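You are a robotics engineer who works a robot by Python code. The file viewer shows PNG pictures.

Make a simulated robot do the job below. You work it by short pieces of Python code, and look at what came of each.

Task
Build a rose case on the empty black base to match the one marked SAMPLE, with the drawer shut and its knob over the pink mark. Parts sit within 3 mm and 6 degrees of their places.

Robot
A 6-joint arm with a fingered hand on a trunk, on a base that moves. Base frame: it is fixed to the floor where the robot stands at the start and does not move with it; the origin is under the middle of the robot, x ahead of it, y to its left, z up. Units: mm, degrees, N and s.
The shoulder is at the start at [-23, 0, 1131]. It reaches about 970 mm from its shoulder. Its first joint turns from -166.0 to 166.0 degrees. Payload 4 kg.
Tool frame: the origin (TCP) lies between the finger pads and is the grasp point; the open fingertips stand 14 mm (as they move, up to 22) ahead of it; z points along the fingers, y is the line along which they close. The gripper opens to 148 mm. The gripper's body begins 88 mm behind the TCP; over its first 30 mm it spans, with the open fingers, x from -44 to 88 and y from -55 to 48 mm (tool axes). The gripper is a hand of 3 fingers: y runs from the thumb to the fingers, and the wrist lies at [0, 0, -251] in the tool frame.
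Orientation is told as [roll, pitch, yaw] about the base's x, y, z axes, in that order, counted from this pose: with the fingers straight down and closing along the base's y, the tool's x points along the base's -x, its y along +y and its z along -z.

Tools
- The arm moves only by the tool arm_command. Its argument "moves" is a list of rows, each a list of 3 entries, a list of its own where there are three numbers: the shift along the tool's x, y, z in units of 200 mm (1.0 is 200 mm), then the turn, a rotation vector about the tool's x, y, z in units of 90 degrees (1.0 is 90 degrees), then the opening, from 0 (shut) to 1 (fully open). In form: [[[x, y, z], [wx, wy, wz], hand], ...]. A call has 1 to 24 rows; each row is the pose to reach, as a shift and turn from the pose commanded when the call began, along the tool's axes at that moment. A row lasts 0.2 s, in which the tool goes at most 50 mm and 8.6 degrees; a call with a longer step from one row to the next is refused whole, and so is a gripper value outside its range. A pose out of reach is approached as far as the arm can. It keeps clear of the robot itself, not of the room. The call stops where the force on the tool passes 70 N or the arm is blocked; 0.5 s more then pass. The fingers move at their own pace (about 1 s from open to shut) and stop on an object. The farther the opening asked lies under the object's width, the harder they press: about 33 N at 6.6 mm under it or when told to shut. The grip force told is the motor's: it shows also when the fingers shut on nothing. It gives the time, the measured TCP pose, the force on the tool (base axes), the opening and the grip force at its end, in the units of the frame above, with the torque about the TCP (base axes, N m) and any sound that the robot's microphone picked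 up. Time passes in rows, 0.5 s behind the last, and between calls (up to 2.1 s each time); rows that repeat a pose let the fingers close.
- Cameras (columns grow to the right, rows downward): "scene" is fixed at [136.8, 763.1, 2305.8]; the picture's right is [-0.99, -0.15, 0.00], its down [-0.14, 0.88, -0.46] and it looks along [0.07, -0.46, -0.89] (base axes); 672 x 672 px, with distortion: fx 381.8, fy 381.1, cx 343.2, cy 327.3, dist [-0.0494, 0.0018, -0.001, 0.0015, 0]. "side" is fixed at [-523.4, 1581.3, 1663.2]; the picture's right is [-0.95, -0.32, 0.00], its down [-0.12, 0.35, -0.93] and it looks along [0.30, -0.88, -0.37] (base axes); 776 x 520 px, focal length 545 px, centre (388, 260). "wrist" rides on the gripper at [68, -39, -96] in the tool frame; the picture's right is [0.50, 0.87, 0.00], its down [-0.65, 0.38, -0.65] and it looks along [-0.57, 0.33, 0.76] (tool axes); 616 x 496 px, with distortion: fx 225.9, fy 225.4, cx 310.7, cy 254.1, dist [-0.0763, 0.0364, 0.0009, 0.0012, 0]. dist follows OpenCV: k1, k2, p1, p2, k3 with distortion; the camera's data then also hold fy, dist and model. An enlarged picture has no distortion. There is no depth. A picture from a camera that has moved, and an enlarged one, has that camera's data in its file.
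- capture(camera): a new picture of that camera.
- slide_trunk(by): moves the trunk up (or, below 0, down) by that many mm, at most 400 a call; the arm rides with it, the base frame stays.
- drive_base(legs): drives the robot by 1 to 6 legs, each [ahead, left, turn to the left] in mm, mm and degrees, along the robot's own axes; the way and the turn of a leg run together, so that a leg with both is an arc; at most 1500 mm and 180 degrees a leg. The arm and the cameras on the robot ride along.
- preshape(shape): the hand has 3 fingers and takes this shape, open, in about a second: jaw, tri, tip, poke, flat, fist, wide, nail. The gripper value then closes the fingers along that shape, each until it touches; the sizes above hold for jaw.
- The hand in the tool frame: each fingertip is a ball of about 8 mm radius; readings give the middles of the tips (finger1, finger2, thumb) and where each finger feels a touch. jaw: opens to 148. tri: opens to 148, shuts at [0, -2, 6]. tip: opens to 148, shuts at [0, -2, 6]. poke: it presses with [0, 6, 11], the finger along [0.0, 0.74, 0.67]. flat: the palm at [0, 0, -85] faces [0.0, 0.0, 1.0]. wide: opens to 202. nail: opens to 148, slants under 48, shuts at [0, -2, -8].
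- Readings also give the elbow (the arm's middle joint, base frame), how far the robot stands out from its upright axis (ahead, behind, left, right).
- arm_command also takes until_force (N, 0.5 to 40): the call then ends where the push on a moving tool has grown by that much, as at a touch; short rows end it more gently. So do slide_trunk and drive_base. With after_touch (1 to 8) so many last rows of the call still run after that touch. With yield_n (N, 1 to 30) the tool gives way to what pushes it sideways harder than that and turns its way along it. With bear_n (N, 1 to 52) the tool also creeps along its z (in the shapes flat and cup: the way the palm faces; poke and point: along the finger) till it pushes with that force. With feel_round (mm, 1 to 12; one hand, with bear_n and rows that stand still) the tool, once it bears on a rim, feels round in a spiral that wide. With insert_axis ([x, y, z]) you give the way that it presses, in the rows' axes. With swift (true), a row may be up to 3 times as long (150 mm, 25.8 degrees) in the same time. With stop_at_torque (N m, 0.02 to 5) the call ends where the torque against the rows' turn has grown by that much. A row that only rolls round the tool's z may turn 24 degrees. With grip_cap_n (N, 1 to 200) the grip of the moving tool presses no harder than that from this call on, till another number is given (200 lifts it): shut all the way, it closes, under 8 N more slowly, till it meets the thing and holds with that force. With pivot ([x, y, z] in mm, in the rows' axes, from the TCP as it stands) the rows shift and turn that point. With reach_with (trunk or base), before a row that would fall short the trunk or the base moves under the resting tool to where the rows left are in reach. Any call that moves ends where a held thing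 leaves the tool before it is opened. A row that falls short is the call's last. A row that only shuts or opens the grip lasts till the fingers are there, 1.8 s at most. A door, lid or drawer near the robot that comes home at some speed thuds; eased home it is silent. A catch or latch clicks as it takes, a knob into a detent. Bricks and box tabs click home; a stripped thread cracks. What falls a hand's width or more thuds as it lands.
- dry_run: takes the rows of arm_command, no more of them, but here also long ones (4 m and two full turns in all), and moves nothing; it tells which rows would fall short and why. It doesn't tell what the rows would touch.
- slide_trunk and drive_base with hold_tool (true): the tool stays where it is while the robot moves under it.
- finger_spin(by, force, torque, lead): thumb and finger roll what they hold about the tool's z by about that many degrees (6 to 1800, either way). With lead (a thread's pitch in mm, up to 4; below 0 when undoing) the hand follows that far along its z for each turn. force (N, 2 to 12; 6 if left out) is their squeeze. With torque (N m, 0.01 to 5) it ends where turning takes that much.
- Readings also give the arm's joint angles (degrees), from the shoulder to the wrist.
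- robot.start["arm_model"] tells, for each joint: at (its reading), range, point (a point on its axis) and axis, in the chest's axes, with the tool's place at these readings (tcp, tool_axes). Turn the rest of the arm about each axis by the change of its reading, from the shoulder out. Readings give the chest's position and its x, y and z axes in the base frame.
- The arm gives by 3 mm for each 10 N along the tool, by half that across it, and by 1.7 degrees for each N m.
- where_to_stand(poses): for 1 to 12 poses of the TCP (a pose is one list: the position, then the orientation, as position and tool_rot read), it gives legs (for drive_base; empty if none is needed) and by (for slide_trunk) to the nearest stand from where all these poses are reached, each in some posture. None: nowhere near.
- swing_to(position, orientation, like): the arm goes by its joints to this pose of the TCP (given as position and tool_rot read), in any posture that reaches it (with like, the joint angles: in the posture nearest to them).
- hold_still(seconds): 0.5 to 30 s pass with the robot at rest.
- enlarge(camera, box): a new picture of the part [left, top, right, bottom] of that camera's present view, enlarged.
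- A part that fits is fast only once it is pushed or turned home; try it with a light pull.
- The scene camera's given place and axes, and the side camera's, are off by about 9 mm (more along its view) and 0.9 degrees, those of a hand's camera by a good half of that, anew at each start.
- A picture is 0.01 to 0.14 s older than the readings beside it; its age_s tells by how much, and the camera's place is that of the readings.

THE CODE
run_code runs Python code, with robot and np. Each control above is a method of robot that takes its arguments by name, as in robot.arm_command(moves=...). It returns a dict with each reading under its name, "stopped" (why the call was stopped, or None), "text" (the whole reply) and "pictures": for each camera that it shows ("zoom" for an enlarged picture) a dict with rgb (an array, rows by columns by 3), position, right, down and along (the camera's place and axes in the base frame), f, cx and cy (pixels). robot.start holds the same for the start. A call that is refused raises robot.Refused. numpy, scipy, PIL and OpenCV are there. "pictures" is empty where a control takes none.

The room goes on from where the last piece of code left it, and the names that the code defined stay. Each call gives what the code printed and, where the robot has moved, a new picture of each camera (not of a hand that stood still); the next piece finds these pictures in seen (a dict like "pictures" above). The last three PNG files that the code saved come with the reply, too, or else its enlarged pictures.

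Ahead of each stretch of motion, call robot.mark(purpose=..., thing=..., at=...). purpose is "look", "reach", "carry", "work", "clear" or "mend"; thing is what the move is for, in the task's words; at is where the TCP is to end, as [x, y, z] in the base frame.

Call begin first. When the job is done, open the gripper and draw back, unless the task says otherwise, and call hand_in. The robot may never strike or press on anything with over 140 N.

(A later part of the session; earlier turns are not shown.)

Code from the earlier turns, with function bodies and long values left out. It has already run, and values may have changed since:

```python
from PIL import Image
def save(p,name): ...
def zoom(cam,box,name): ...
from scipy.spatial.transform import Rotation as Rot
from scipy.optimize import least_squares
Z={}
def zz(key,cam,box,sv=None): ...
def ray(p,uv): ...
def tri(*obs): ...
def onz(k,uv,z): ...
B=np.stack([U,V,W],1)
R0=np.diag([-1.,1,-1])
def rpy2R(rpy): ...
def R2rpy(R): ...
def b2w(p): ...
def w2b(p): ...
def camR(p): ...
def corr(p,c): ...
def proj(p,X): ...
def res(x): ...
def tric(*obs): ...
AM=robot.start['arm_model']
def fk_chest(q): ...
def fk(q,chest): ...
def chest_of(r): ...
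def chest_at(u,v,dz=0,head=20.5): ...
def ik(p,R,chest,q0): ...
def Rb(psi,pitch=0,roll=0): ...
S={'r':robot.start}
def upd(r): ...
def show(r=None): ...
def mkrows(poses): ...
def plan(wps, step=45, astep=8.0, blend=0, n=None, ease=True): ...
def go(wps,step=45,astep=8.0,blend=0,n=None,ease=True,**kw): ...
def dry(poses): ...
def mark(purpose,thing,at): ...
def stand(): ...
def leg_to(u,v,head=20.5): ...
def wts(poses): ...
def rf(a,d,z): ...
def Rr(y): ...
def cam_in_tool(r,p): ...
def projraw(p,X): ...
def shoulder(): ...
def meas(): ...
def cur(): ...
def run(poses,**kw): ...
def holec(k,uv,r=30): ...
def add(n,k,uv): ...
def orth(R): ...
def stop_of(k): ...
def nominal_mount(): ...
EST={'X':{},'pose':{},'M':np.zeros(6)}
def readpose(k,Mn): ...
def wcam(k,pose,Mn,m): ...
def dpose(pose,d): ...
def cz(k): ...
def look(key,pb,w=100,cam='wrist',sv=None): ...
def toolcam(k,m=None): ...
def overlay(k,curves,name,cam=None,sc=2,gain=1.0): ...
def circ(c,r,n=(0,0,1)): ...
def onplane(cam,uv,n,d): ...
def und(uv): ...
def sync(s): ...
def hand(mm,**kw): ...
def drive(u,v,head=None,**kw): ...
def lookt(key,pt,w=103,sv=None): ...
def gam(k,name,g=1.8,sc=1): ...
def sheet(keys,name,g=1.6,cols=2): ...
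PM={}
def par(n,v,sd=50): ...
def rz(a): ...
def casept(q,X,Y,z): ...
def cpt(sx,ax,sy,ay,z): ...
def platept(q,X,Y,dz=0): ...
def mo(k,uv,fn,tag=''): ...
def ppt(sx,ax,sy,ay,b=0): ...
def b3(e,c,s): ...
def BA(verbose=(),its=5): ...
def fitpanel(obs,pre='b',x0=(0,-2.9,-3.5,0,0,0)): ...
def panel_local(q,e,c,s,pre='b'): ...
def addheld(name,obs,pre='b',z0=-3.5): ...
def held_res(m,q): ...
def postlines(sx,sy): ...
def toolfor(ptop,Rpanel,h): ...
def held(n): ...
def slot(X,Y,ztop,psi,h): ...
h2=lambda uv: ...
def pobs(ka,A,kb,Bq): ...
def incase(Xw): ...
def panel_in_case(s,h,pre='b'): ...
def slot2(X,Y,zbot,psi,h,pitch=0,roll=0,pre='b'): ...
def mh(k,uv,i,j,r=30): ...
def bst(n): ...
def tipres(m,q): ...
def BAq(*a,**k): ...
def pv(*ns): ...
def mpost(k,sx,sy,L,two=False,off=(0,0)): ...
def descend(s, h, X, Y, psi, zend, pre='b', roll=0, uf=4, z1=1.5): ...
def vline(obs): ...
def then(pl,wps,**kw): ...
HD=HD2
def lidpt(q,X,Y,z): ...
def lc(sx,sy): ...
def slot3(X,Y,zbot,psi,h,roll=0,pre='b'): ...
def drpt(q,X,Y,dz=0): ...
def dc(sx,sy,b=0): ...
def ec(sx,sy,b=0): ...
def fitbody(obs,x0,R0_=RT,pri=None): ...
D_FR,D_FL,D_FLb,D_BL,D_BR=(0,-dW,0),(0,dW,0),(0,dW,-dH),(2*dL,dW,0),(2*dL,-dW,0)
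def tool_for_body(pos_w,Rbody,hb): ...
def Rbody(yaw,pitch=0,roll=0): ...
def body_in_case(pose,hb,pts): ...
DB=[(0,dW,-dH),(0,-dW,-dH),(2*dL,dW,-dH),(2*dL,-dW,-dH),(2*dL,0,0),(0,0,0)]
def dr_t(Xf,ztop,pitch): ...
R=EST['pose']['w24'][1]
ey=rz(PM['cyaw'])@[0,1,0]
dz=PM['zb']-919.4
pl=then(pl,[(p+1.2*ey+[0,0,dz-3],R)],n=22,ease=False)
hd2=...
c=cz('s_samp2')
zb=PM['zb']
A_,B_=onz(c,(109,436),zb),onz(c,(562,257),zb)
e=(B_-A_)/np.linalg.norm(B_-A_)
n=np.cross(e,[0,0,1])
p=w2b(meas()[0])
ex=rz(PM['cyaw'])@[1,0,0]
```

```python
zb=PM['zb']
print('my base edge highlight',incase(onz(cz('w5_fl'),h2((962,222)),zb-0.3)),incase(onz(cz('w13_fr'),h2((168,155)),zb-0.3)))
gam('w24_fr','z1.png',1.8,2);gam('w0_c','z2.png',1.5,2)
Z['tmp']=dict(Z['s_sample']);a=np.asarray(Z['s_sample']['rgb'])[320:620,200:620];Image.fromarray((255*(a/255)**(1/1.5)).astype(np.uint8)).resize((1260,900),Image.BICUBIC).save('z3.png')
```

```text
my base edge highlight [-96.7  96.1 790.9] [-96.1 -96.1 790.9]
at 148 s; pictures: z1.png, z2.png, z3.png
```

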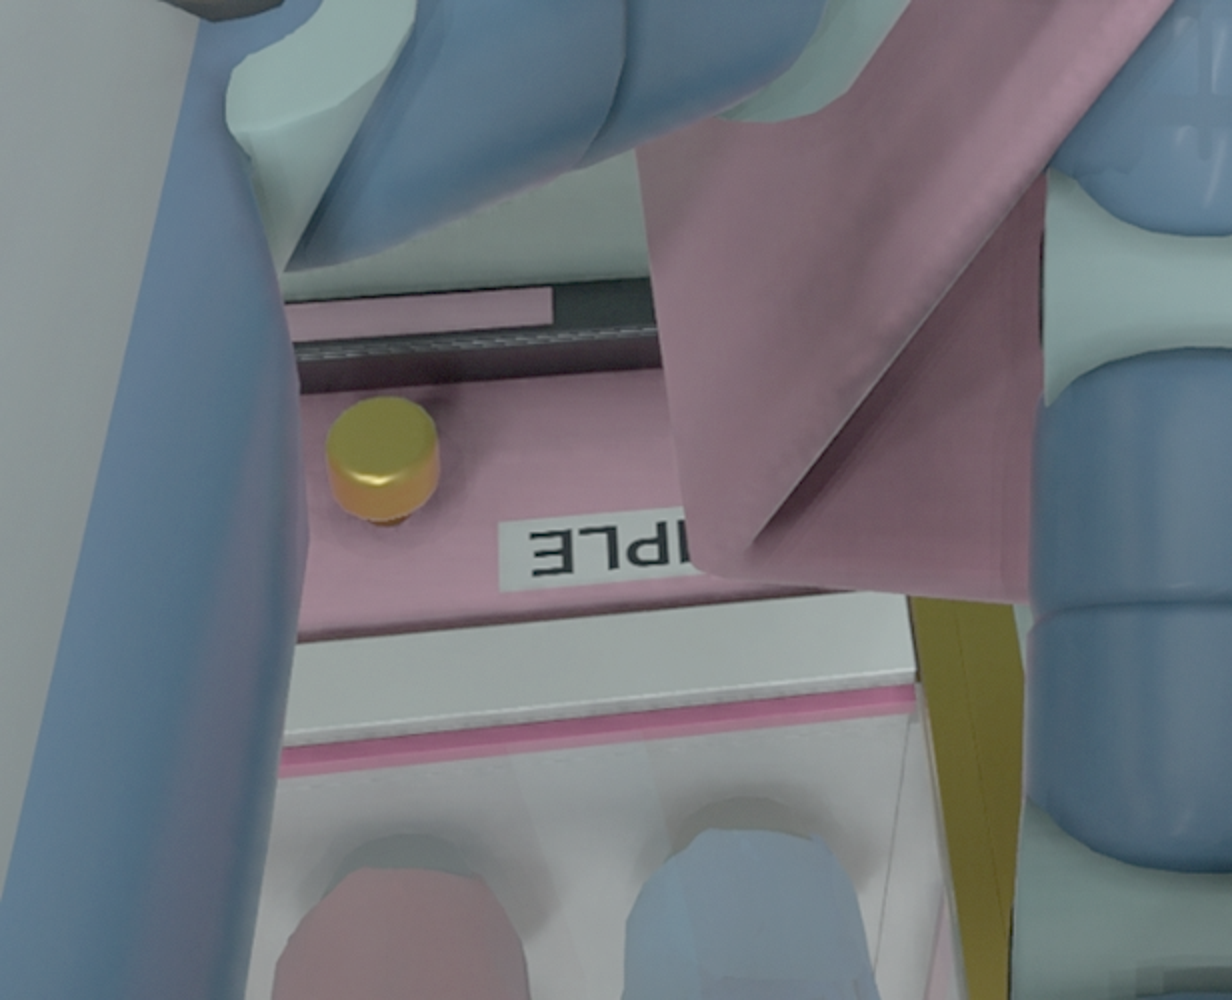

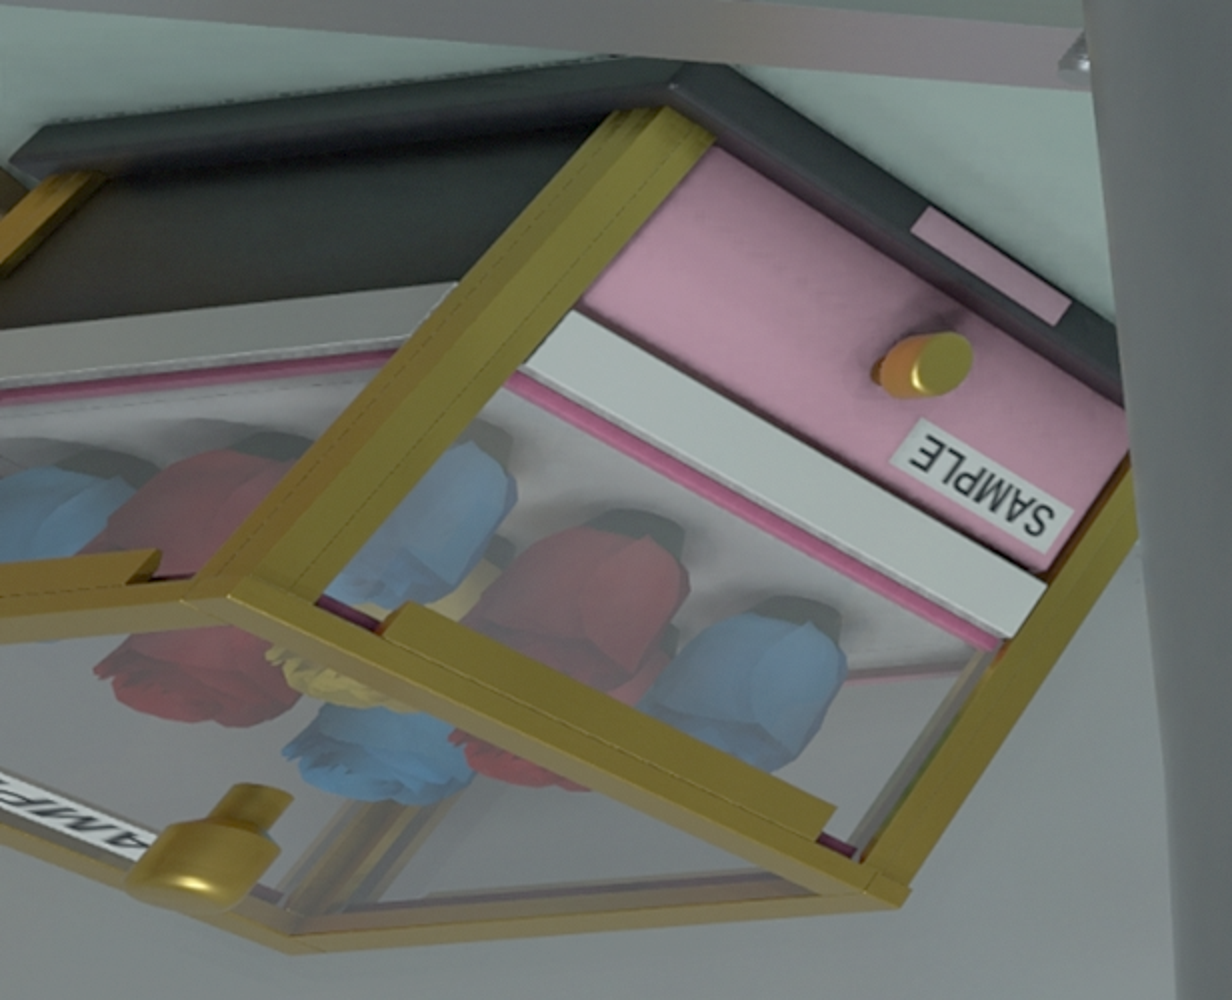

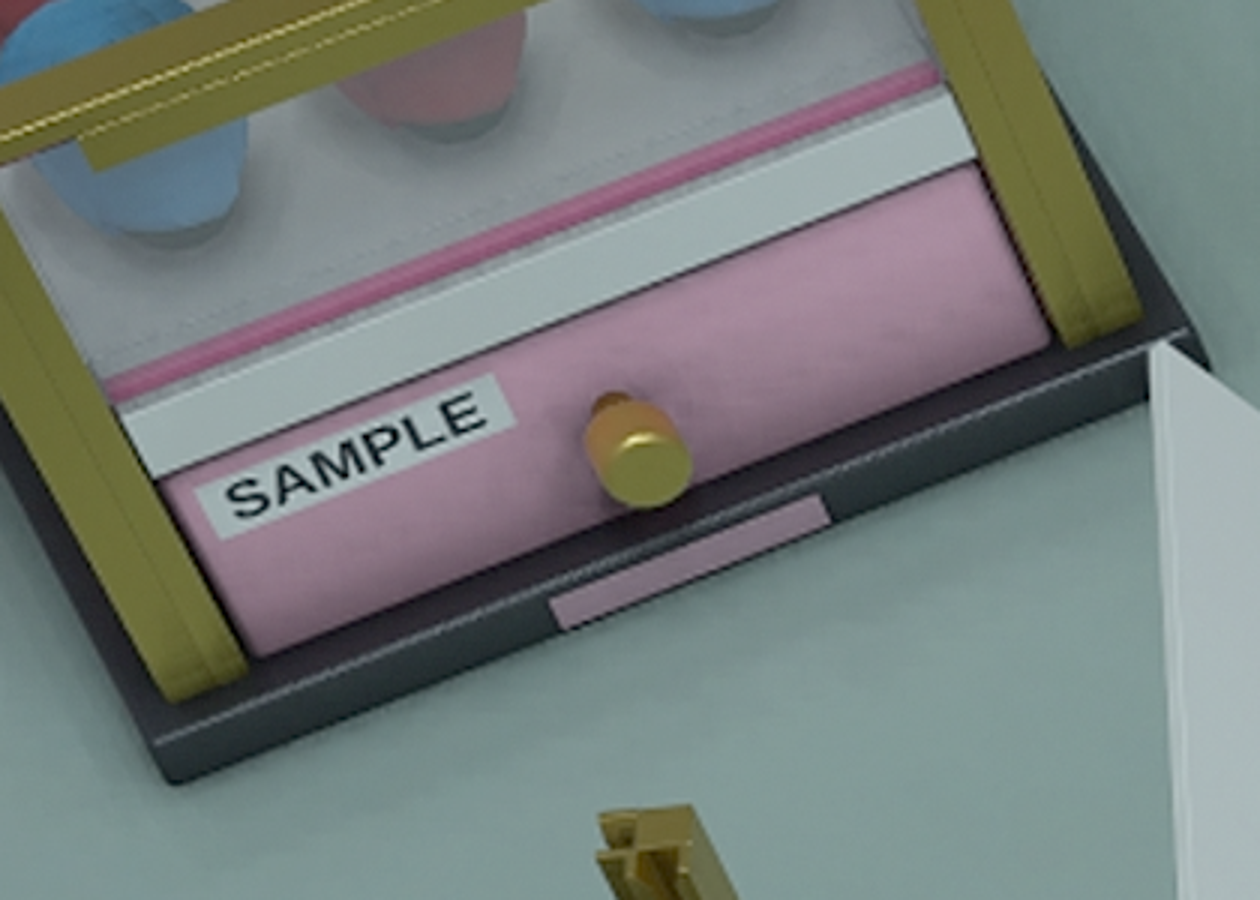

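```python
s3=lambda uv:(200+(uv[0]+.5)/3-.5,320+(uv[1]+.5)/3-.5)
SO=[('s_sample',s3(uv),n) for uv,n in [((175,704),'FLo'),((249,672),'FLf'),((1143,320),'FRo'),((1068,349),'FRf'),((120,410),'PLt'),((158,479),'PLb'),((945,87),'PRt'),((977,158),'PRb'),((644,470),'K'),((549,601),'MLt'),((568,631),'MLb'),((818,495),'MRt'),((832,522),'MRb'),((193,490),'LLt'),((219,540),'LLb'),((493,374),'LRt'),((516,418),'LRb')]]
SO+=[('w0_c',h2(uv),n) for uv,n in [((668,106),'FRo'),((716,140),'FRf'),((1047,587),'PLb'),((1009,638),'PLt'),((943,364),'K'),((911,232),'MRt'),((930,206),'MRb'),((1054,326),'MLt'),((1073,302),'MLb'),((921,418),'LRb'),((890,462),'LRt'),((1075,514),'LLb'),((1047,554),'LLt')]]
SO+=[('w24_fr',h2(uv),n) for uv,n in [((906,592),'PLb'),((916,679),'PLt'),((382,437),'K'),((552,287),'MLb'),((553,325),'MLt'),((499,522),'LRb'),((500,592),'LRt')]]
pn=dict(su=925,sv=-1080,yaw=-72,z0=791,pb=44.4,sf=-88,sk=-105,kz=21,mX=-97,mY=25,mt=-2,mb=-9,lL=70,lR=15,lt=36,lb=26,a1=0,a2=0,b1=0,b2=0)
def spt(q,n):
    T={'FLo':(-91,91,0),'FLf':(-91,76,0),'FRo':(-91,-91,0),'FRf':(-91,-76,0),'PLt':(-91,75.2,q['pb']+13.4),'PLb':(-91,75.2,q['pb']),'PRt':(-91,-75.2,q['pb']+13.4),'PRb':(-91,-75.2,q['pb']),'K':(q['sk'],0,q['kz']),
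    'MLt':(q['mX'],q['mY'],q['mt']),'MLb':(q['mX'],q['mY'],q['mb']),'MRt':(q['mX'],-q['mY'],q['mt']),'MRb':(q['mX'],-q['mY'],q['mb']),'LLt':(q['sf'],q['lL'],q['lt']),'LLb':(q['sf'],q['lL'],q['lb']),'LRt':(q['sf'],q['lR'],q['lt']),'LRb':(q['sf'],q['lR'],q['lb'])}[n]
    return B@(rz(q['yaw'])@np.array(T,float)+[q['su'],q['sv'],q['z0']])
cams={k:cz(k) for k in('s_sample','w0_c','w24_fr')}
def f(x):
    q=dict(zip(pn,x));off={'s_sample':(0,0),'w0_c':(q['a1'],q['a2']),'w24_fr':(q['b1'],q['b2'])}
    return np.concatenate([proj(cams[k],spt(q,n))[0]+off[k]-uv for k,uv,n in SO]+[x[-4:]/10])
s=least_squares(f,np.array(list(pn.values()),float));sd=np.sqrt(np.diag(np.linalg.inv(s.jac.T@s.jac)))*np.sqrt((s.fun**2).mean())
print(np.sqrt((s.fun**2).mean()),', '.join('%s %.1f(%.1f)'%t for t in zip(pn,s.x,sd)))
# my drawer's knob length
c=cz('w21_k');zk=PM['dz']-PM['dH']+s.x[7]
for uv in[(256,213),(365,272)]: print(rz(-PM['eyaw'])@(w2b(onz(c,uv,zk))-[PM['eu'],PM['ev'],0]))
```

```text
0.8228882808047203 su 924.8(0.4), sv -1084.6(0.9), yaw -70.9(0.1), z0 789.5(0.8), pb 46.3(0.3), sf -89.7(0.5), sk -106.0(0.7), kz 21.7(0.5), mX -99.0(0.4), mY 25.0(0.1), mt -2.4(0.4), mb -9.6(0.4), lL 70.4(0.3), lR 16.0(0.2), lt 38.8(0.4), lb 27.3(0.4), a1 -0.4(0.6), a2 2.2(1.3), b1 0.7(0.6), b2 0.9(0.7)
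[-101.5    0.3  809.6]
[-84.3   0.3 809.6]
at 148 s; pictures: none, as the robot has not moved
```

```python
def relfront(k,foot_o,foot_f,flb):
    c=cz(k);o,f_,d=[incase(onz(c,uv,z)) for uv,z in((foot_o,PM['zb']),(foot_f,PM['zb']),(flb,PM['zb']+0.5))]
    print(k,o,f_,d,'front X',round(-91+d[0]-(o[0]+f_[0])/2,1),'left Y',round(76+d[1]-f_[1],1))
relfront('w25_fl',(255,66),(169,211),(166,227));relfront('w26_fl',(224,38),(138,186),(162,233))
S['cmd']=None;p=w2b(meas()[0])
r=go([(p-3.9*ex+[0,0,0.3],None)],n=3,ease=False)
lookt('w27_fl',[91,-4,0],160);lookt('w27_bl',[91,164,30],130);lookt('w27_fr',[-57,-4,-3])
sheet(['w27_fl','w27_bl','w27_fr'],'z1.png',1.3)
```

```text
w25_fl [-90.8  91.8 791.2] [-90.3  77.2 791.2] [-89.8  75.7 791.7] front X -90.2 left Y 74.6
w26_fl [-90.2  89.8 791.2] [-89.9  75.3 791.2] [-84.   73.6 791.7] front X -84.9 left Y 74.3
t 148.4 stop None | bench [ 862.7 -730.3  825.8] rpy [11.1, 1.6, -93.3] | F [ 0.4  0.6 -1.2] T [0.0, 0.04, -0.02] | grip 3.9 32.8 | q [150.4, 56.3, 0.0, 97.4, 12.4, 21.9, -8.1]
    {'touch': [None, None, [-0.2, -3.3, 4.4]], "joints allow a turn about the tool's z of": [180.0, -160.0], 'stops so far': 1}
   meas-cmd [-0.4  0.5 -0.7] [0.0, 0.0, 0.0]
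z1.png ['w27_fl', 'w27_bl', 'w27_fr'] tile 616 500
at 148 s; pictures: scene, wrist, side, z1.png
```

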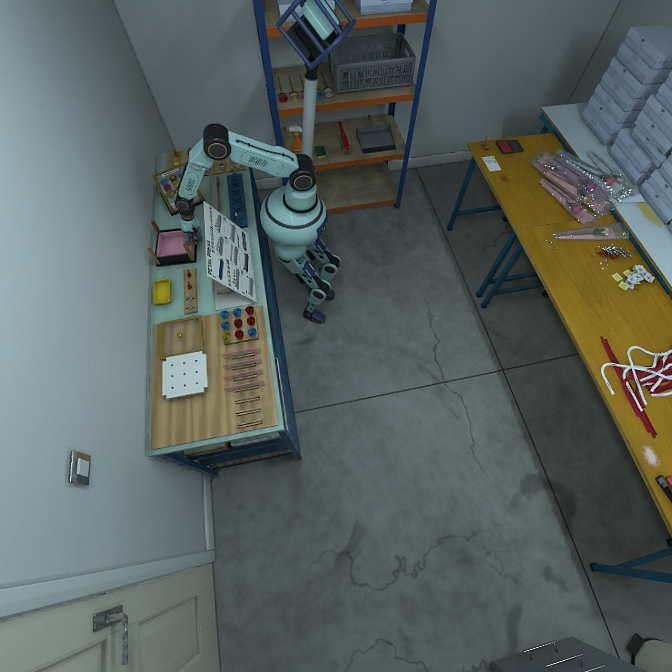

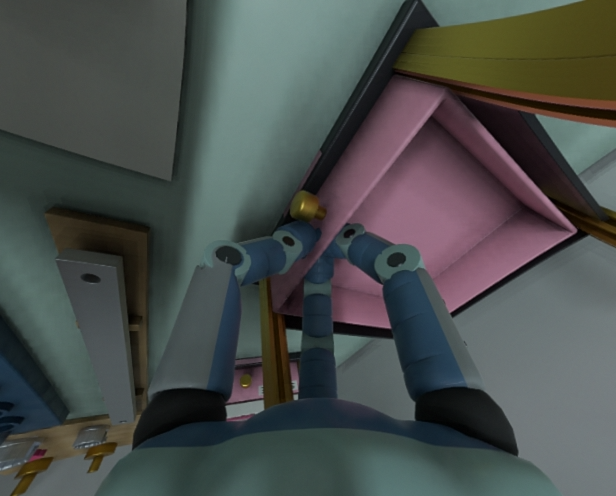

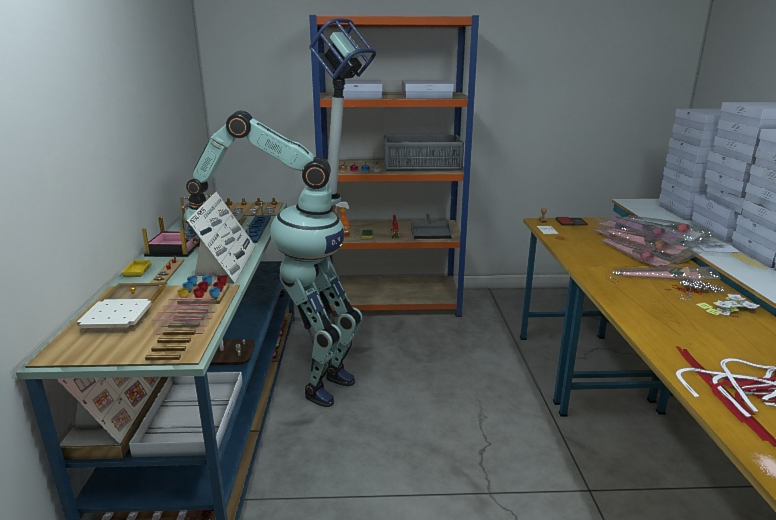

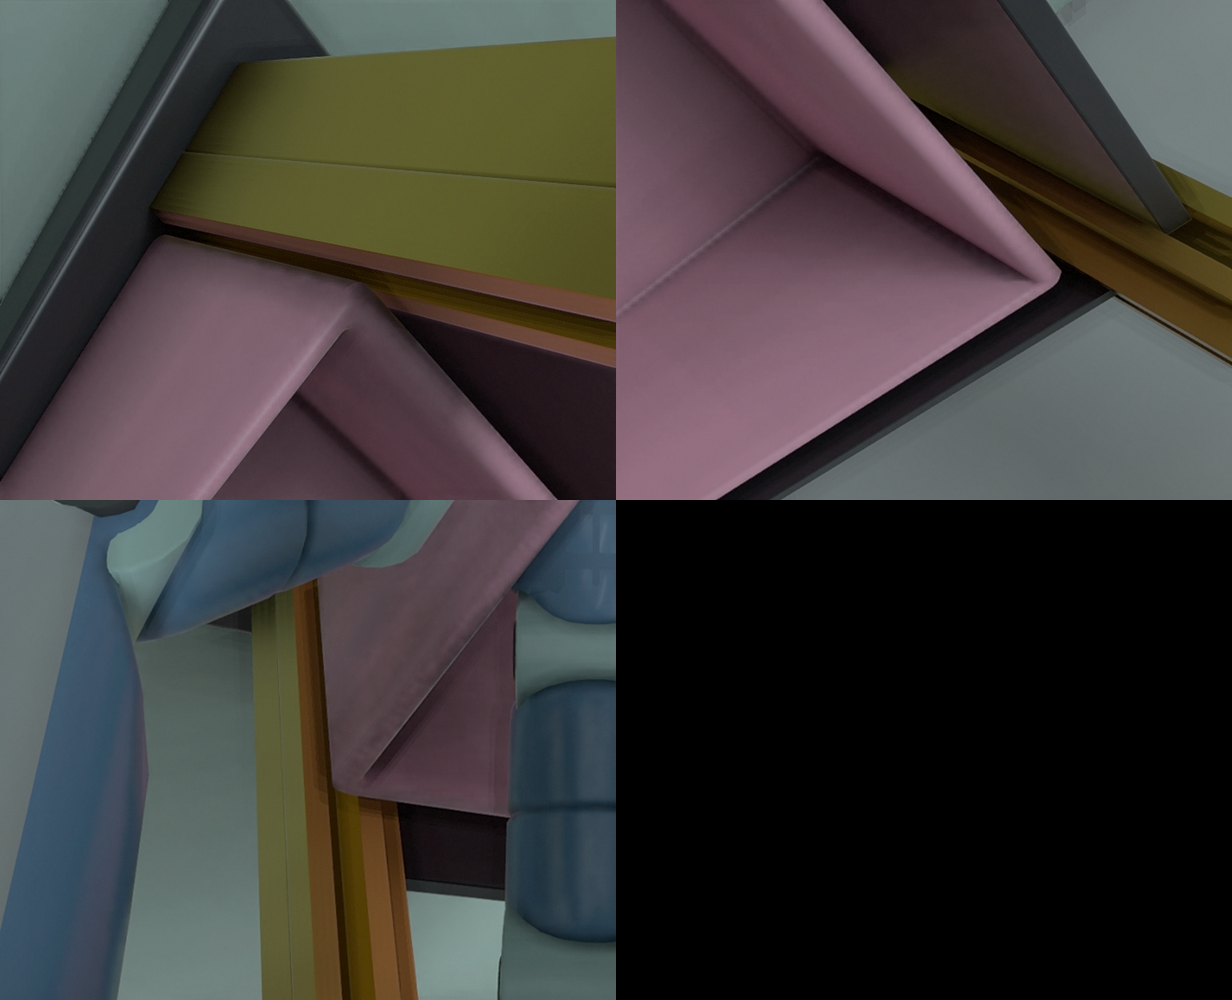

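```python
relfront('w27_fl',(239,64),(152,209),(161,234))
p0=w2b(cur()[0]);R=cur()[1]
mark('clear','drawer',[865,-680,990])
hand(20)
r=go([(p0+[-3,0,30],None),(p0+[-3,5,110],Rb(-90,0,3)),([850,-670,1000],Rb(-45),36)],blend=25,step=40)
look('w28_fl',[872,-630,860],130);look('w28_bl',[1040,-642,880],103);look('w28_fr',[860,-797,870],130);look('w28_br',[1028,-809,880],103);look('s_28',[950,-720,830],64,'scene')
sheet(['w28_fl','w28_bl','w28_fr','w28_br'],'z1.png',1.3);gam('s_28','z2.png',1.3)
```

```text
w27_fl [-91.2  89.5 791.2] [-90.9  75.  791.2] [-88.2  73.8 791.7] front X -88.2 left Y 74.8
t 149.5 stop None | bench [ 862.5 -730.3  826.2] rpy [11.2, 1.6, -93.3] | F [ 0.7 -0.3 -0.2] T [-0.01, 0.0, 0.0] | grip 21.4 0.1 | q [150.4, 56.2, 0.0, 97.5, 12.4, 21.8, -8.2]
    {'mean force': [-0.03, 0.03, -0.31], "joints allow a turn about the tool's z of": [180.0, -160.0], 'stops so far': 1}
   meas-cmd [-0.6  0.5 -0.3] [-0.01, -0.1, -0.0]
t 151.9 stop None | bench [ 850.3 -668.6 1000.6] rpy [-0.1, -0.1, -45.2] | F [0.  0.  0.8] T [0.01, 0.02, 0.0] | grip 36.5 0.2 | q [145.0, 43.1, 0.0, 85.6, 4.8, 57.3, -42.9]
    {"joints allow a turn about the tool's z of": [210.0, -130.0], 'stops so far': 1}
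   meas-cmd [0.3 1.4 0.6] [-0.14, 0.0, -0.2]
z1.png ['w28_fl', 'w28_bl', 'w28_fr', 'w28_br'] tile 616 500
at 152 s; pictures: scene, wrist, side, z1.png, z2.png
```

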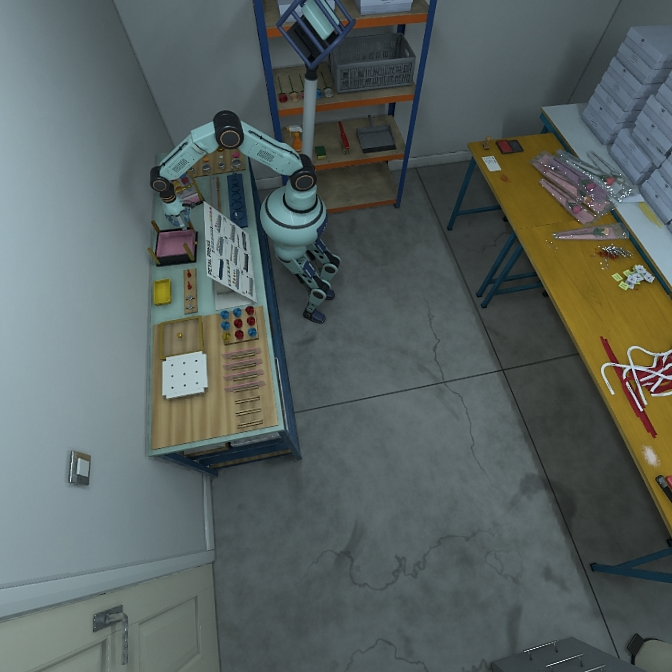

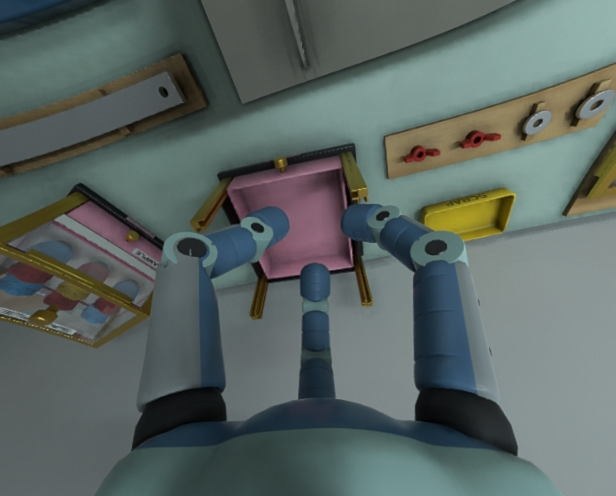

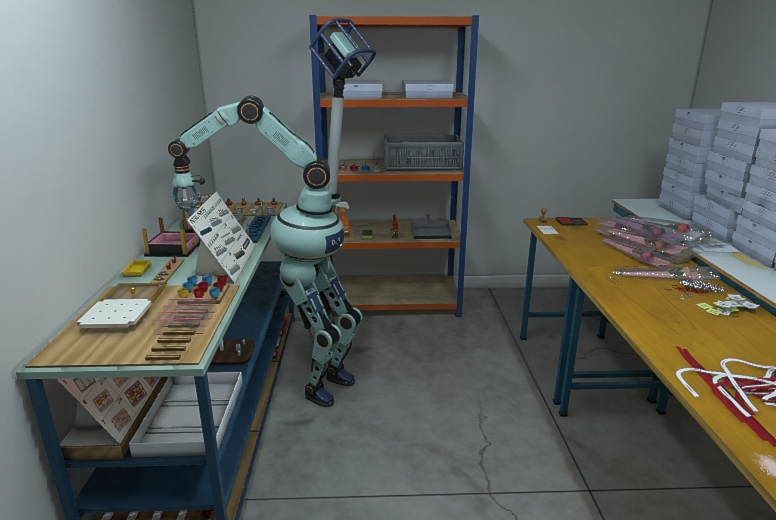

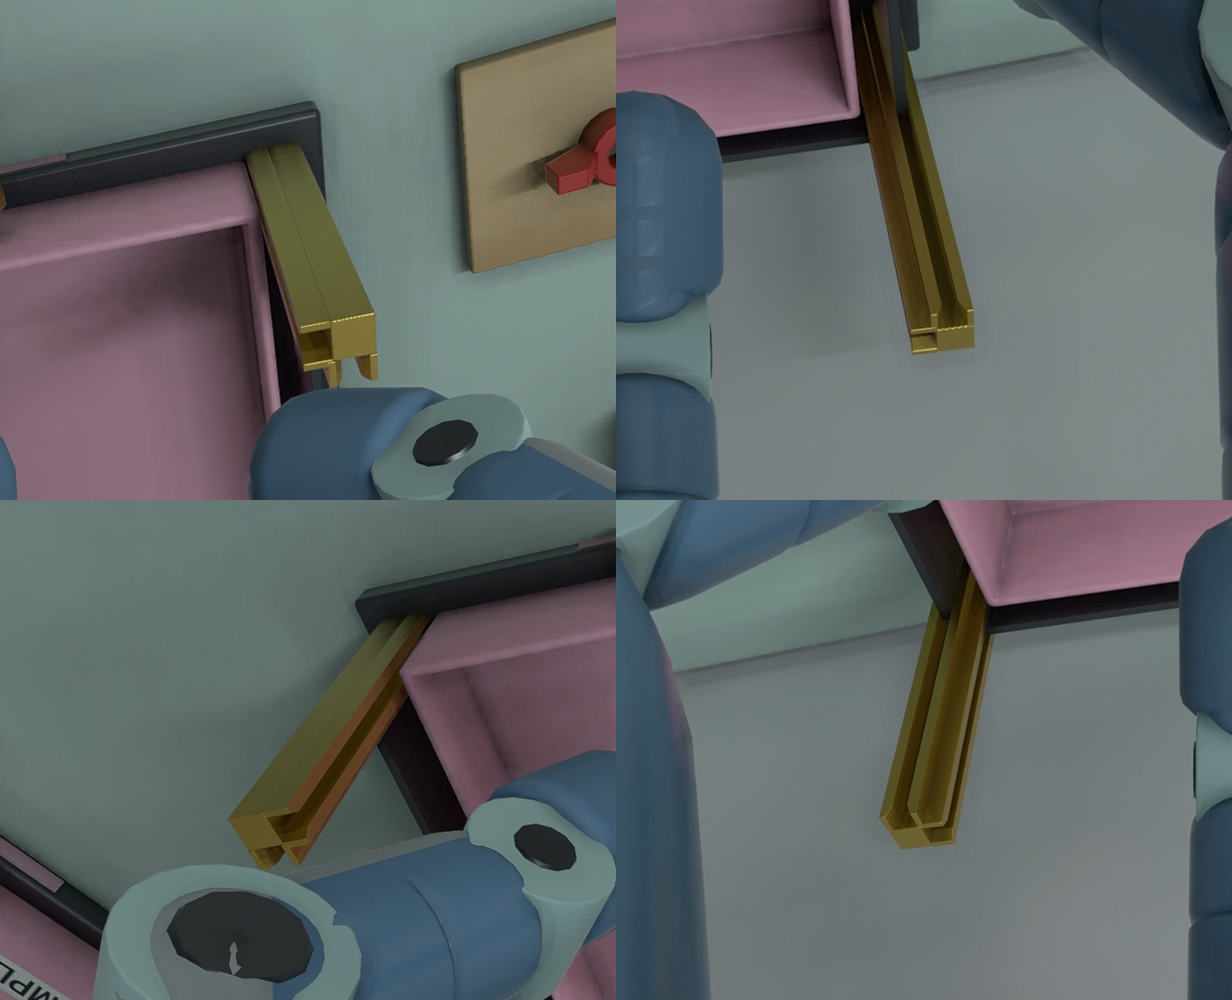

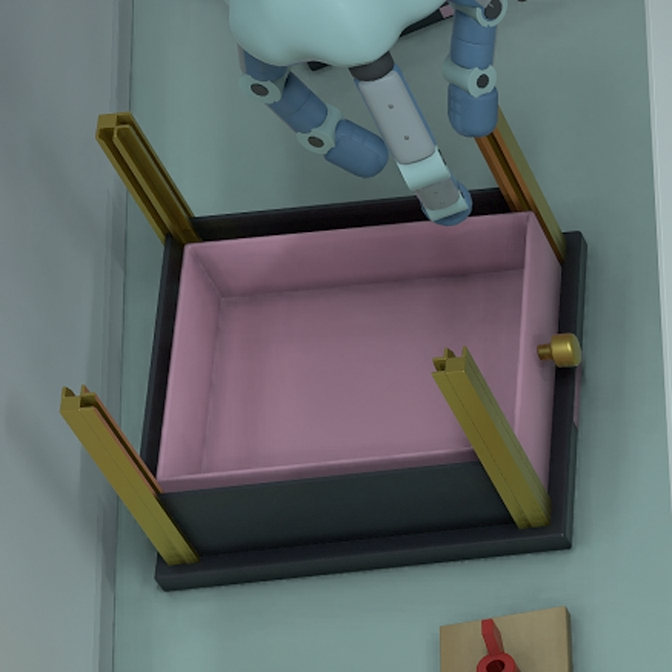

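```python
CE={'e':'c'}
def newcase(e):
    o=CE['e'];CE['e']=e
    for s in('u','v','yaw'): par(e+s,PM[o+s],5)
def casee(q,e,X,Y,z): return B@(rz(q[e+'yaw'])@[X,Y,0]+[q[e+'u'],q[e+'v'],z])
def cpt(sx,ax,sy,ay,z):
    e=CE['e'];return lambda q:casee(q,e,sx*q[ax],sy*q[ay],q[z])
def cpos(X,Y,z): return casee(PM,CE['e'],X,Y,z)
def cyaw(): return PM[CE['e']+'yaw']
def incase(Xw): e=CE['e'];return rz(-PM[e+'yaw'])@(w2b(Xw)-[PM[e+'u'],PM[e+'v'],0])
newcase('c2')
mpost('w28_fl',-1,1,[('ao','ao',(375,313)),('ao','af',(300,326)),('af','ao',(378,379)),('ai','af',(302,369)),('ao','ao','zb',(300,143)),('ao','af','zb',(246,152))])
mpost('w28_bl',1,1,[('ao','ao',(975,346)),('ao','af',(912,353)),('af','ao',(974,309))],off=(616,0))
mpost('w28_fr',-1,-1,[('ao','ao',(229,821)),('ao','af',(288,807)),('af','ao',(262,868)),('af','ai',(299,863))],off=(0,500))
mpost('w28_br',1,-1,[('ao','ao',(901,848)),('ao','af',(955,843)),('af','ao',(880,816))],off=(616,500))
BAq(['w28_fl','w28_bl','w28_fr','w28_br'],its=3);pv('c','z','pz','pt')
print('drawer corners',[incase(onz(cz(k),uv,PM['zb']+40.3)) for k,uv in[('w28_fl',(258,212)),('w28_bl',(243,116)),('w28_fr',(400,169)),('w28_br',(372,105))]])
print('card top',w2b(EST['X']['card_top_n']),w2b(EST['X']['card_top_f']))
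```

```text
cost 198.7 n 367 M [3.67, -4.68, -3.77, 0.35, -0.25, 0.39] sd [0.22, 0.18, 1.29, 0.03, 0.03, 0.03]
w24 [ 860.6 -731.3  953.9] [11.01, 1.55, -93.2] d [-1.17, -0.11, 0.15, 0.02, -0.04, 0.1]
w28 [ 850.2 -668.3 1000.6] [-0.14, -0.14, -45.2] d [-0.01, -0.02, 0.03, -0.05, -0.03, -0.0]
   s_hand tip2 [132. 560.] [ 4.7 -0.5]
   w7_brf BRf [302. 190.] [-3.6  0.5]
   s_draw D [114. 622.] [5.8 0.8]
   w28_fl P [375. 313.] [-0.1 -1.1]
   w28_fl P [300. 326.] [0.1 0. ]
   w28_fl P [378. 379.] [-0.2 -0.5]
   w28_fl P [302. 369.] [2.1 0.8]
   w28_fl P [300. 143.] [-2.2 -1.9]
   w28_fl P [246. 152.] [-0.4  0.2]
   w28_bl P [359. 346.] [-0.6  0.4]
   w28_bl P [296. 353.] [0.5 0.8]
   w28_bl P [358. 309.] [-1.2 -0.3]
   w28_fr P [229. 321.] [-0.9 -3. ]
   w28_fr P [288. 307.] [ 0.2 -0.4]
   w28_fr P [262. 368.] [0.9 2.9]
   w28_fr P [299. 363.] [2.1 1. ]
   w28_br P [285. 348.] [0.  0.8]
   w28_br P [339. 343.] [-0.1 -0.7]
   w28_br P [264. 316.] [-0.3  0.4]
cu 950.17, cv -719.94, cyaw -4.14, zt 905.45, zb 791.26, pz 822.21, pt 13.42, zc 902.63, c2u 951.07, c2v -718.69, c2yaw -4.02
drawer corners [array([-88. ,  75. , 831.6]), array([ 81. ,  74.2, 831.6]), array([-89.3, -72.8, 831.6]), array([ 79.8, -74.7, 831.6])]
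card top [ 738.9 -317.2 1044.1] [ 736.9 -736.9 1044. ]
at 152 s; pictures: none, as the robot has not moved
```

```python
ct0,ct1=np.array([738.9,-317.2,1044.]),np.array([736.9,-736.9,1044.]);cb0=np.array([589,-317,782.])
CARD=np.array([ct0+s*(ct1-ct0)+t*(cb0-ct0) for s in np.linspace(0,1,43) for t in np.linspace(0,1,31)])
def segd(P,a,b):
    t=np.clip((P-a)@(b-a)/((b-a)@(b-a)),0,1);return np.linalg.norm(P-a-t[:,None]*(b-a),axis=1).min()
def armclear(q,chest):
    cp,cR=chest;p,R,o=fk(q,chest);P=lambda i,j:w2b(cp+cR@(o[i][0]@np.array(AM['point'][j])+o[i][1]))
    sh,el,f5,wr=P(1,1),P(1,3),P(3,4),P(4,5)
    return dict(fore=round(segd(CARD,f5,wr)-45),elb=round(segd(CARD,el,f5)-58),up=round(segd(CARD,sh,el)-55),hand=round(segd(CARD,wr,w2b(p-88*R[:,2]))-55),wr=np.round(wr).tolist())
def Rside(theta,yaw=0): return B@rz(yaw)@Rot.from_euler('x',-(90-theta),degrees=True).as_matrix()@R0
def chest_b(u,v,dz=0): return chest_at(u,v,dz,HD)
for dz in(0,37):
 for xg,yw in((-25,0),(-30,5),(-35,8)):
  for vs in(-300,-380,-460):
    out=[]
    for ztcp,th_ in((900,8),(900,12),(860,22)):
        ch=chest_b(273,vs,dz);R=Rside(th_,cyaw()+yw);q,e=ik(cpos(xg,76,ztcp),R,ch,[150,90,0,60,-90,90,0]);out.append((armclear(q,ch),round(e)))
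    print(dz,xg,yw,vs,[(o['fore'],o['elb'],o['wr'][2],e) for o,e in out],q)
for vs in(60,150,250):
    ch=chest_b(272,vs);print(vs,ik(b2w([886,76,815]),Rside(13,5),ch,[150,90,0,60,-90,90,0]))
```

```text
0 -25 0 -300 [(13, -2, 935.0, 0), (25, 13, 952.0, 0), (25, 14, 954.0, 0)] [157.7  87.7   0.   49.9 -73.1  71.3 -52.6]
0 -25 0 -380 [(17, 3, 935.0, 0), (29, 18, 952.0, 0), (31, 20, 954.0, 0)] [150.4  86.    0.   53.1 -68.6  75.4 -49.5]
0 -25 0 -460 [(13, -2, 935.0, 0), (25, 14, 952.0, 0), (28, 17, 954.0, 0)] [143.2  86.    0.   51.9 -63.3  80.2 -48.6]
0 -30 5 -300 [(19, 13, 935.0, 0), (29, 27, 952.0, 0), (29, 27, 954.0, 0)] [157.9  83.3   0.   60.4 -78.7  66.1 -47. ]
0 -30 5 -380 [(22, 17, 935.0, 0), (32, 31, 952.0, 0), (33, 32, 954.0, 0)] [150.4  81.8   0.   63.  -73.5  70.1 -44.7]
0 -30 5 -460 [(18, 13, 935.0, 0), (29, 27, 952.0, 0), (31, 30, 954.0, 0)] [142.9  81.7   0.   62.  -67.5  74.6 -44.2]
0 -35 8 -300 [(19, 20, 935.0, 0), (27, 35, 952.0, 0), (28, 35, 954.0, 0)] [158.1  80.9   0.   66.3 -82.7  63.5 -43.4]
0 -35 8 -380 [(21, 23, 935.0, 0), (30, 38, 952.0, 0), (31, 39, 954.0, 0)] [150.4  79.5   0.   68.8 -77.   67.3 -41.4]
0 -35 8 -460 [(17, 20, 935.0, 0), (27, 35, 952.0, 0), (29, 37, 954.0, 0)] [142.7  79.3   0.   67.8 -70.5  71.6 -41.3]
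37 -25 0 -300 [(11, -4, 935.0, 0), (25, 13, 952.0, 0), (26, 14, 954.0, 0)] [157.5  93.3   0.   44.4 -73.   71.4 -52.4]
37 -25 0 -380 [(17, 2, 935.0, 0), (30, 19, 952.0, 0), (32, 21, 954.0, 0)] [150.2  91.4   0.   48.  -68.5  75.4 -49.1]
37 -25 0 -460 [(11, -4, 935.0, 0), (26, 14, 952.0, 0), (29, 18, 954.0, 0)] [143.   91.4   0.   46.7 -63.2  80.2 -48.3]
37 -30 5 -300 [(21, 15, 935.0, 0), (32, 30, 952.0, 0), (32, 30, 954.0, 0)] [157.7  88.4   0.   56.  -78.9  66.1 -46.2]
37 -30 5 -380 [(24, 18, 935.0, 0), (35, 34, 952.0, 0), (36, 35, 954.0, 0)] [150.2  86.9   0.   58.8 -73.6  70.  -43.7]
37 -30 5 -460 [(20, 14, 935.0, 0), (31, 30, 952.0, 0), (33, 33, 954.0, 0)] [142.6  86.8   0.   57.7 -67.6  74.4 -43.4]
37 -35 8 -300 [(21, 23, 935.0, 0), (31, 38, 952.0, 0), (31, 38, 954.0, 0)] [158.   85.9   0.   62.3 -83.1  63.4 -42.2]
37 -35 8 -380 [(24, 26, 935.0, 0), (33, 42, 952.0, 0), (34, 43, 954.0, 0)] [150.2  84.5   0.   64.9 -77.3  67.2 -40.2]
37 -35 8 -460 [(20, 22, 935.0, 0), (30, 38, 952.0, 0), (32, 41, 954.0, 0)] [142.4  84.3   0.   63.9 -70.7  71.4 -40.2]
60 (array([122. ,  92.1,   0. ,  50.4, -60.4,  90.6, -39.9]), np.float64(1.6788984280667636e-13))
150 (array([129.9,  87.9,   0. ,  63. , -67.3,  82.9, -34.1]), np.float64(2.704701241114842e-11))
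250 (array([139.7,  86.2,   0. ,  70.1, -76.7,  77.1, -30.4]), np.float64(2.922022157391506e-13))
at 152 s; pictures: none, as the robot has not moved
```

```python
mark('reach','white plate',[886,70,813])
r=drive(272,130)
yw=PM['pyaw']+6;Rp=Rside(22,yw)
def ppos(X,Y,z): return w2b(platept(PM,X,Y,z-PM['pz']))
gP=ppos(-30,79,812.4);zax=w2b(Rp[:,2]);hor=np.array([zax[0],zax[1],0]);hor/=np.linalg.norm(hor)
pre=gP-45*hor+[0,0,14];print(gP,pre)
pl=plan([(pre-15*hor+[0,0,40],Rside(30,yw),36),(pre,Rp,35)],blend=25,step=40,astep=7);print(len(pl));dry(pl)
```

```text
t 158.8 stop None | bench [ 851.2  190.8 1000.9] rpy [-0.1, 0.0, -44.1] | F [ 0.5  0.2 -0.3] T [0.0, 0.0, 0.0] | grip 36.5 0.1 | q [145.0, 43.2, 0.0, 85.5, 4.9, 57.4, -42.9]
    {'stops so far': 1}
   stand (array([266.9, 134.9]), 171.5) shoulder [ 285.7  126.7 1130.9]
[886.1  67.1 812.4] [881.6 111.9 826.4]
14
every row is in reach
fingertips at the last pose, as now bent (base frame): [[766.0, 403.0, 811.0], [807.0, 423.0, 812.0], [792.0, 400.0, 848.0]]
at 159 s; pictures: scene, wrist, side
```

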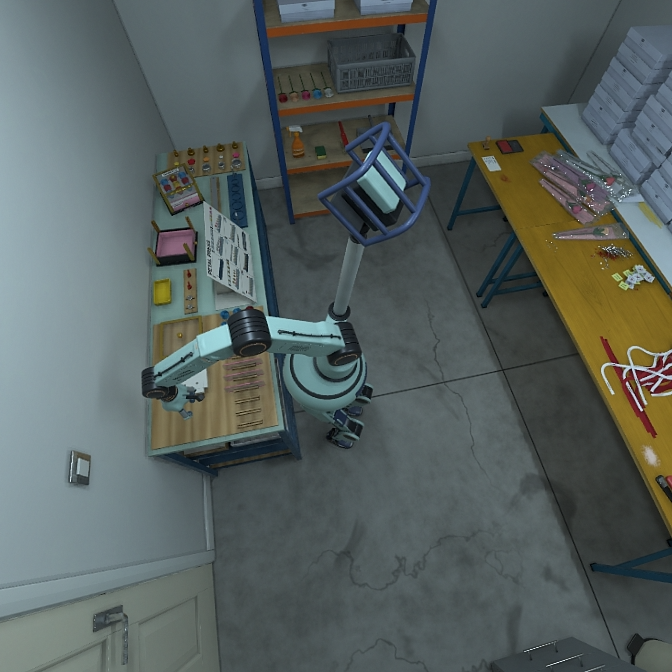

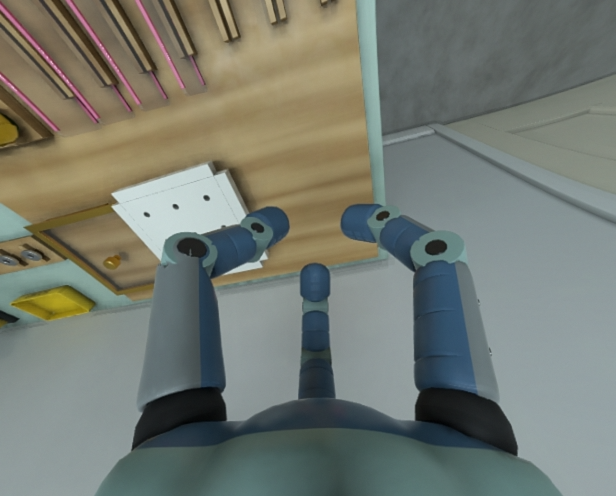

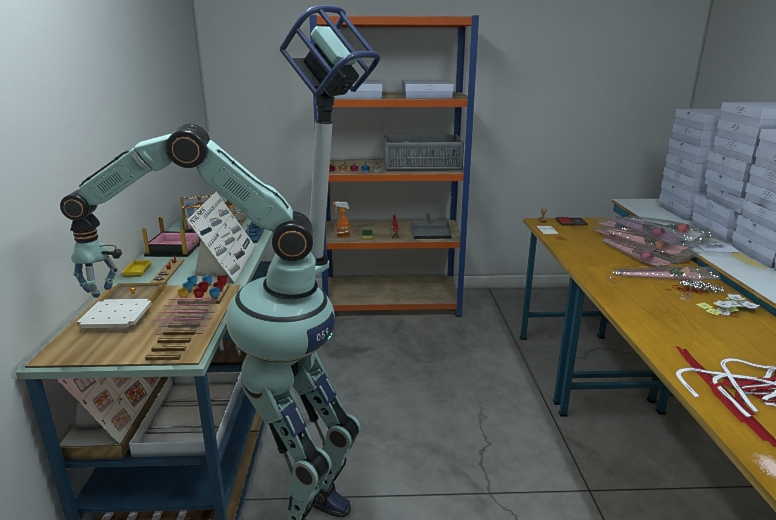

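```python
import inspect
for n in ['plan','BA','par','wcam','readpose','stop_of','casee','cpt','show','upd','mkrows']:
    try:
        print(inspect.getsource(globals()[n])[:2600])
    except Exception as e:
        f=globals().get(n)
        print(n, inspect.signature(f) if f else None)
pv('p')
print(EST['M'],EST['Mn'])
print(len(pl),np.round(w2b(pl[-1][0]),1),pre,gP,hor,yw)
```

```text
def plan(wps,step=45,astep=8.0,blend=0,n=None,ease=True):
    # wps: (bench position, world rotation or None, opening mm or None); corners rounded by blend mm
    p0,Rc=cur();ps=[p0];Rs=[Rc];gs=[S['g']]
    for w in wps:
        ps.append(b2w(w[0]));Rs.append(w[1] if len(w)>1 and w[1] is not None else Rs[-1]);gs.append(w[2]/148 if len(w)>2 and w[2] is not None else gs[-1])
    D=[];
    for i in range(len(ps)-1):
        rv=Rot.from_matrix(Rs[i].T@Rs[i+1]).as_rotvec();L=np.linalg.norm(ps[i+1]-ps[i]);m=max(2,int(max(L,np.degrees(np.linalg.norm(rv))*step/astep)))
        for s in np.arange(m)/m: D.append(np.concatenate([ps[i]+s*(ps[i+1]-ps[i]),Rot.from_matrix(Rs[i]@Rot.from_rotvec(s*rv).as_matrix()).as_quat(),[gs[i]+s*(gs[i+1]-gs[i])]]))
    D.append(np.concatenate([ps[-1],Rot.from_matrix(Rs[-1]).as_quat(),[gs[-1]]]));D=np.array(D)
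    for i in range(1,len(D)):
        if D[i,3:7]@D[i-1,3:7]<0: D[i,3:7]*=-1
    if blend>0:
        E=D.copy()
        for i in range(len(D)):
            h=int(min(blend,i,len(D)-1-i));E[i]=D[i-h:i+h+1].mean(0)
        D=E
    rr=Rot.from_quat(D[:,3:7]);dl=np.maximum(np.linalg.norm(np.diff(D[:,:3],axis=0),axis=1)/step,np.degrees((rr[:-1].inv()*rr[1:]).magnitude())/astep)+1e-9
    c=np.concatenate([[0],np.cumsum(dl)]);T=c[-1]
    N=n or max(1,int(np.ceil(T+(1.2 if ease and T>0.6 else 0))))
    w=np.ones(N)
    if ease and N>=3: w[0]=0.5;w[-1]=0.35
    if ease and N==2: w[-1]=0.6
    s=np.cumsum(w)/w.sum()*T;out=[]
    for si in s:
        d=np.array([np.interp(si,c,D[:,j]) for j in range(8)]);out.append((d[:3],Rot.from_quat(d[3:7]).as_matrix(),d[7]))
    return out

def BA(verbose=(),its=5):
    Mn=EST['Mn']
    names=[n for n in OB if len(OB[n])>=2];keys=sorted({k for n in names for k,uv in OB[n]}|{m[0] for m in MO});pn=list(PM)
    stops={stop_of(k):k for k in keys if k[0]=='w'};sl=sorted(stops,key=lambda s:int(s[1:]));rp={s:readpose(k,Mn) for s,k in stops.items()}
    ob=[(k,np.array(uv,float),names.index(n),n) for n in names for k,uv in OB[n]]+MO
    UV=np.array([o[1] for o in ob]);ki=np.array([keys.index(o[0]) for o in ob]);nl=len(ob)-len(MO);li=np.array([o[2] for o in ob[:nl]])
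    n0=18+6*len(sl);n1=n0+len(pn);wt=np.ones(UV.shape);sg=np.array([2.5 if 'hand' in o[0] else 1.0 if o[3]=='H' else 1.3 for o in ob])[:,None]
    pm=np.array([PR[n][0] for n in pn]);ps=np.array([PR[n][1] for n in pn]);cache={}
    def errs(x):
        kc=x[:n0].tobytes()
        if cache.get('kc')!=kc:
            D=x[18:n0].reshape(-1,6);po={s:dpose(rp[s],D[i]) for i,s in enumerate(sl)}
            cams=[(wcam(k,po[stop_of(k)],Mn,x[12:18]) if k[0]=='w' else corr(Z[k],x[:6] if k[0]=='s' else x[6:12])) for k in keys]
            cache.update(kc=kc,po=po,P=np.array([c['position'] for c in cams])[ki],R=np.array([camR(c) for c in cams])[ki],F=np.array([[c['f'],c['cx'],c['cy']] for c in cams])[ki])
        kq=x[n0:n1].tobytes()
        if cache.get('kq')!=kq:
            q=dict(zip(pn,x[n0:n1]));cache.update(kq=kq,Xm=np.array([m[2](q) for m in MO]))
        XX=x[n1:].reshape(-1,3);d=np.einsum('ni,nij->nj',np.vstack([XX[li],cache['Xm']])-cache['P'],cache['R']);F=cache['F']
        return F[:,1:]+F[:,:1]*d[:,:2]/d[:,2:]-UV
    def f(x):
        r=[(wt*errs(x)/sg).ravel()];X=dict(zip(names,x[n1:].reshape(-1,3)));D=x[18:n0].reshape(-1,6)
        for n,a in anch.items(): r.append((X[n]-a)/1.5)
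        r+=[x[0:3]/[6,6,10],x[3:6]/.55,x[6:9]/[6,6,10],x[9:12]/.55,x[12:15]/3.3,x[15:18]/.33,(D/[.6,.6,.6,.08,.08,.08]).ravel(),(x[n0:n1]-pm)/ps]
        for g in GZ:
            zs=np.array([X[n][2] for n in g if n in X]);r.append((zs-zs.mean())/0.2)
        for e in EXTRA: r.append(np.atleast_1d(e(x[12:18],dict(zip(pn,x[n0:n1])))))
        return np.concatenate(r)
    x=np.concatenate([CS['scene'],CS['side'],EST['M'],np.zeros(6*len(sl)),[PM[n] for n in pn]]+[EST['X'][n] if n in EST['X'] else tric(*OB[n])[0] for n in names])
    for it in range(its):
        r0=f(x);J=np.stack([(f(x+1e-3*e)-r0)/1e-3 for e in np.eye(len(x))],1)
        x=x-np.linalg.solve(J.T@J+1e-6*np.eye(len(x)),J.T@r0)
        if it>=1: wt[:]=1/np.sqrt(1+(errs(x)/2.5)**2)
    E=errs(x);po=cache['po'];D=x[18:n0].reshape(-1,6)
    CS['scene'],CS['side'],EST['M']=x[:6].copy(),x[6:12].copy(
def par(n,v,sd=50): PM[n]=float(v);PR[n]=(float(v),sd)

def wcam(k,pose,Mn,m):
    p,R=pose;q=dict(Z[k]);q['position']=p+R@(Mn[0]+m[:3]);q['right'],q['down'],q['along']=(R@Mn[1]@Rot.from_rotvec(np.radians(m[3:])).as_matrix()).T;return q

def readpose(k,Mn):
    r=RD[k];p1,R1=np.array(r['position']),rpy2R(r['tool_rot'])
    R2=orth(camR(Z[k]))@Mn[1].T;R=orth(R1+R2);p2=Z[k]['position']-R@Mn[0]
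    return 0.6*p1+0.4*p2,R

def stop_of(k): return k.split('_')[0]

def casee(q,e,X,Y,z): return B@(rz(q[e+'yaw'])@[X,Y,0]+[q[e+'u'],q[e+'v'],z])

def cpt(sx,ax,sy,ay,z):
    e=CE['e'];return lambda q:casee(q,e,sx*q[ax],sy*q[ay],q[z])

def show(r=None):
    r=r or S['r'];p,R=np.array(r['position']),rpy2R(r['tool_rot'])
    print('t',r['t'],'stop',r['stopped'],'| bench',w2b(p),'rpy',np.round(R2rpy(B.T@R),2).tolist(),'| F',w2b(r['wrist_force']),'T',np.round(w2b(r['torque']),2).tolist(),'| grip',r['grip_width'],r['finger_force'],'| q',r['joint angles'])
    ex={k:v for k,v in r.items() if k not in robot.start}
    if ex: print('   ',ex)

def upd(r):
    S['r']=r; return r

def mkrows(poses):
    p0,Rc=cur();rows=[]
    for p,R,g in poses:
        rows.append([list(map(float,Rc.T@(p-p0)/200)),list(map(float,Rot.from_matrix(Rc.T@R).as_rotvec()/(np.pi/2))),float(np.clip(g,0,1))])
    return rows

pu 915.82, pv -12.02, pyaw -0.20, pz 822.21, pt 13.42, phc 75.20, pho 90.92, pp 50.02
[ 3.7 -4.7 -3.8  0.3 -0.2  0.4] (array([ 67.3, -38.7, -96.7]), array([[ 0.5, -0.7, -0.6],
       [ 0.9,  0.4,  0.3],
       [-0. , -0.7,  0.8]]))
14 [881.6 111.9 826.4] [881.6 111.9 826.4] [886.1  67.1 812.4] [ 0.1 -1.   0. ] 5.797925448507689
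at 159 s; pictures: none, as the robot has not moved
```

```python
c=robot.capture(camera='scene')['pictures']['scene'];Image.fromarray(c['rgb']).save('a.png')
look('d_pl0',(915,-12,815),w=130,cam='side');look('s_pl0',(915,-12,815),w=112,cam='scene')
sheet(['d_pl0','s_pl0'],'b.png',1.2)
c=robot.capture(camera='wrist')['pictures']['wrist'];Image.fromarray(c['rgb']).save('c.png')
```

```text
b.png ['d_pl0', 's_pl0'] tile 776 672
at 159 s; pictures: a.png, b.png, c.png
```

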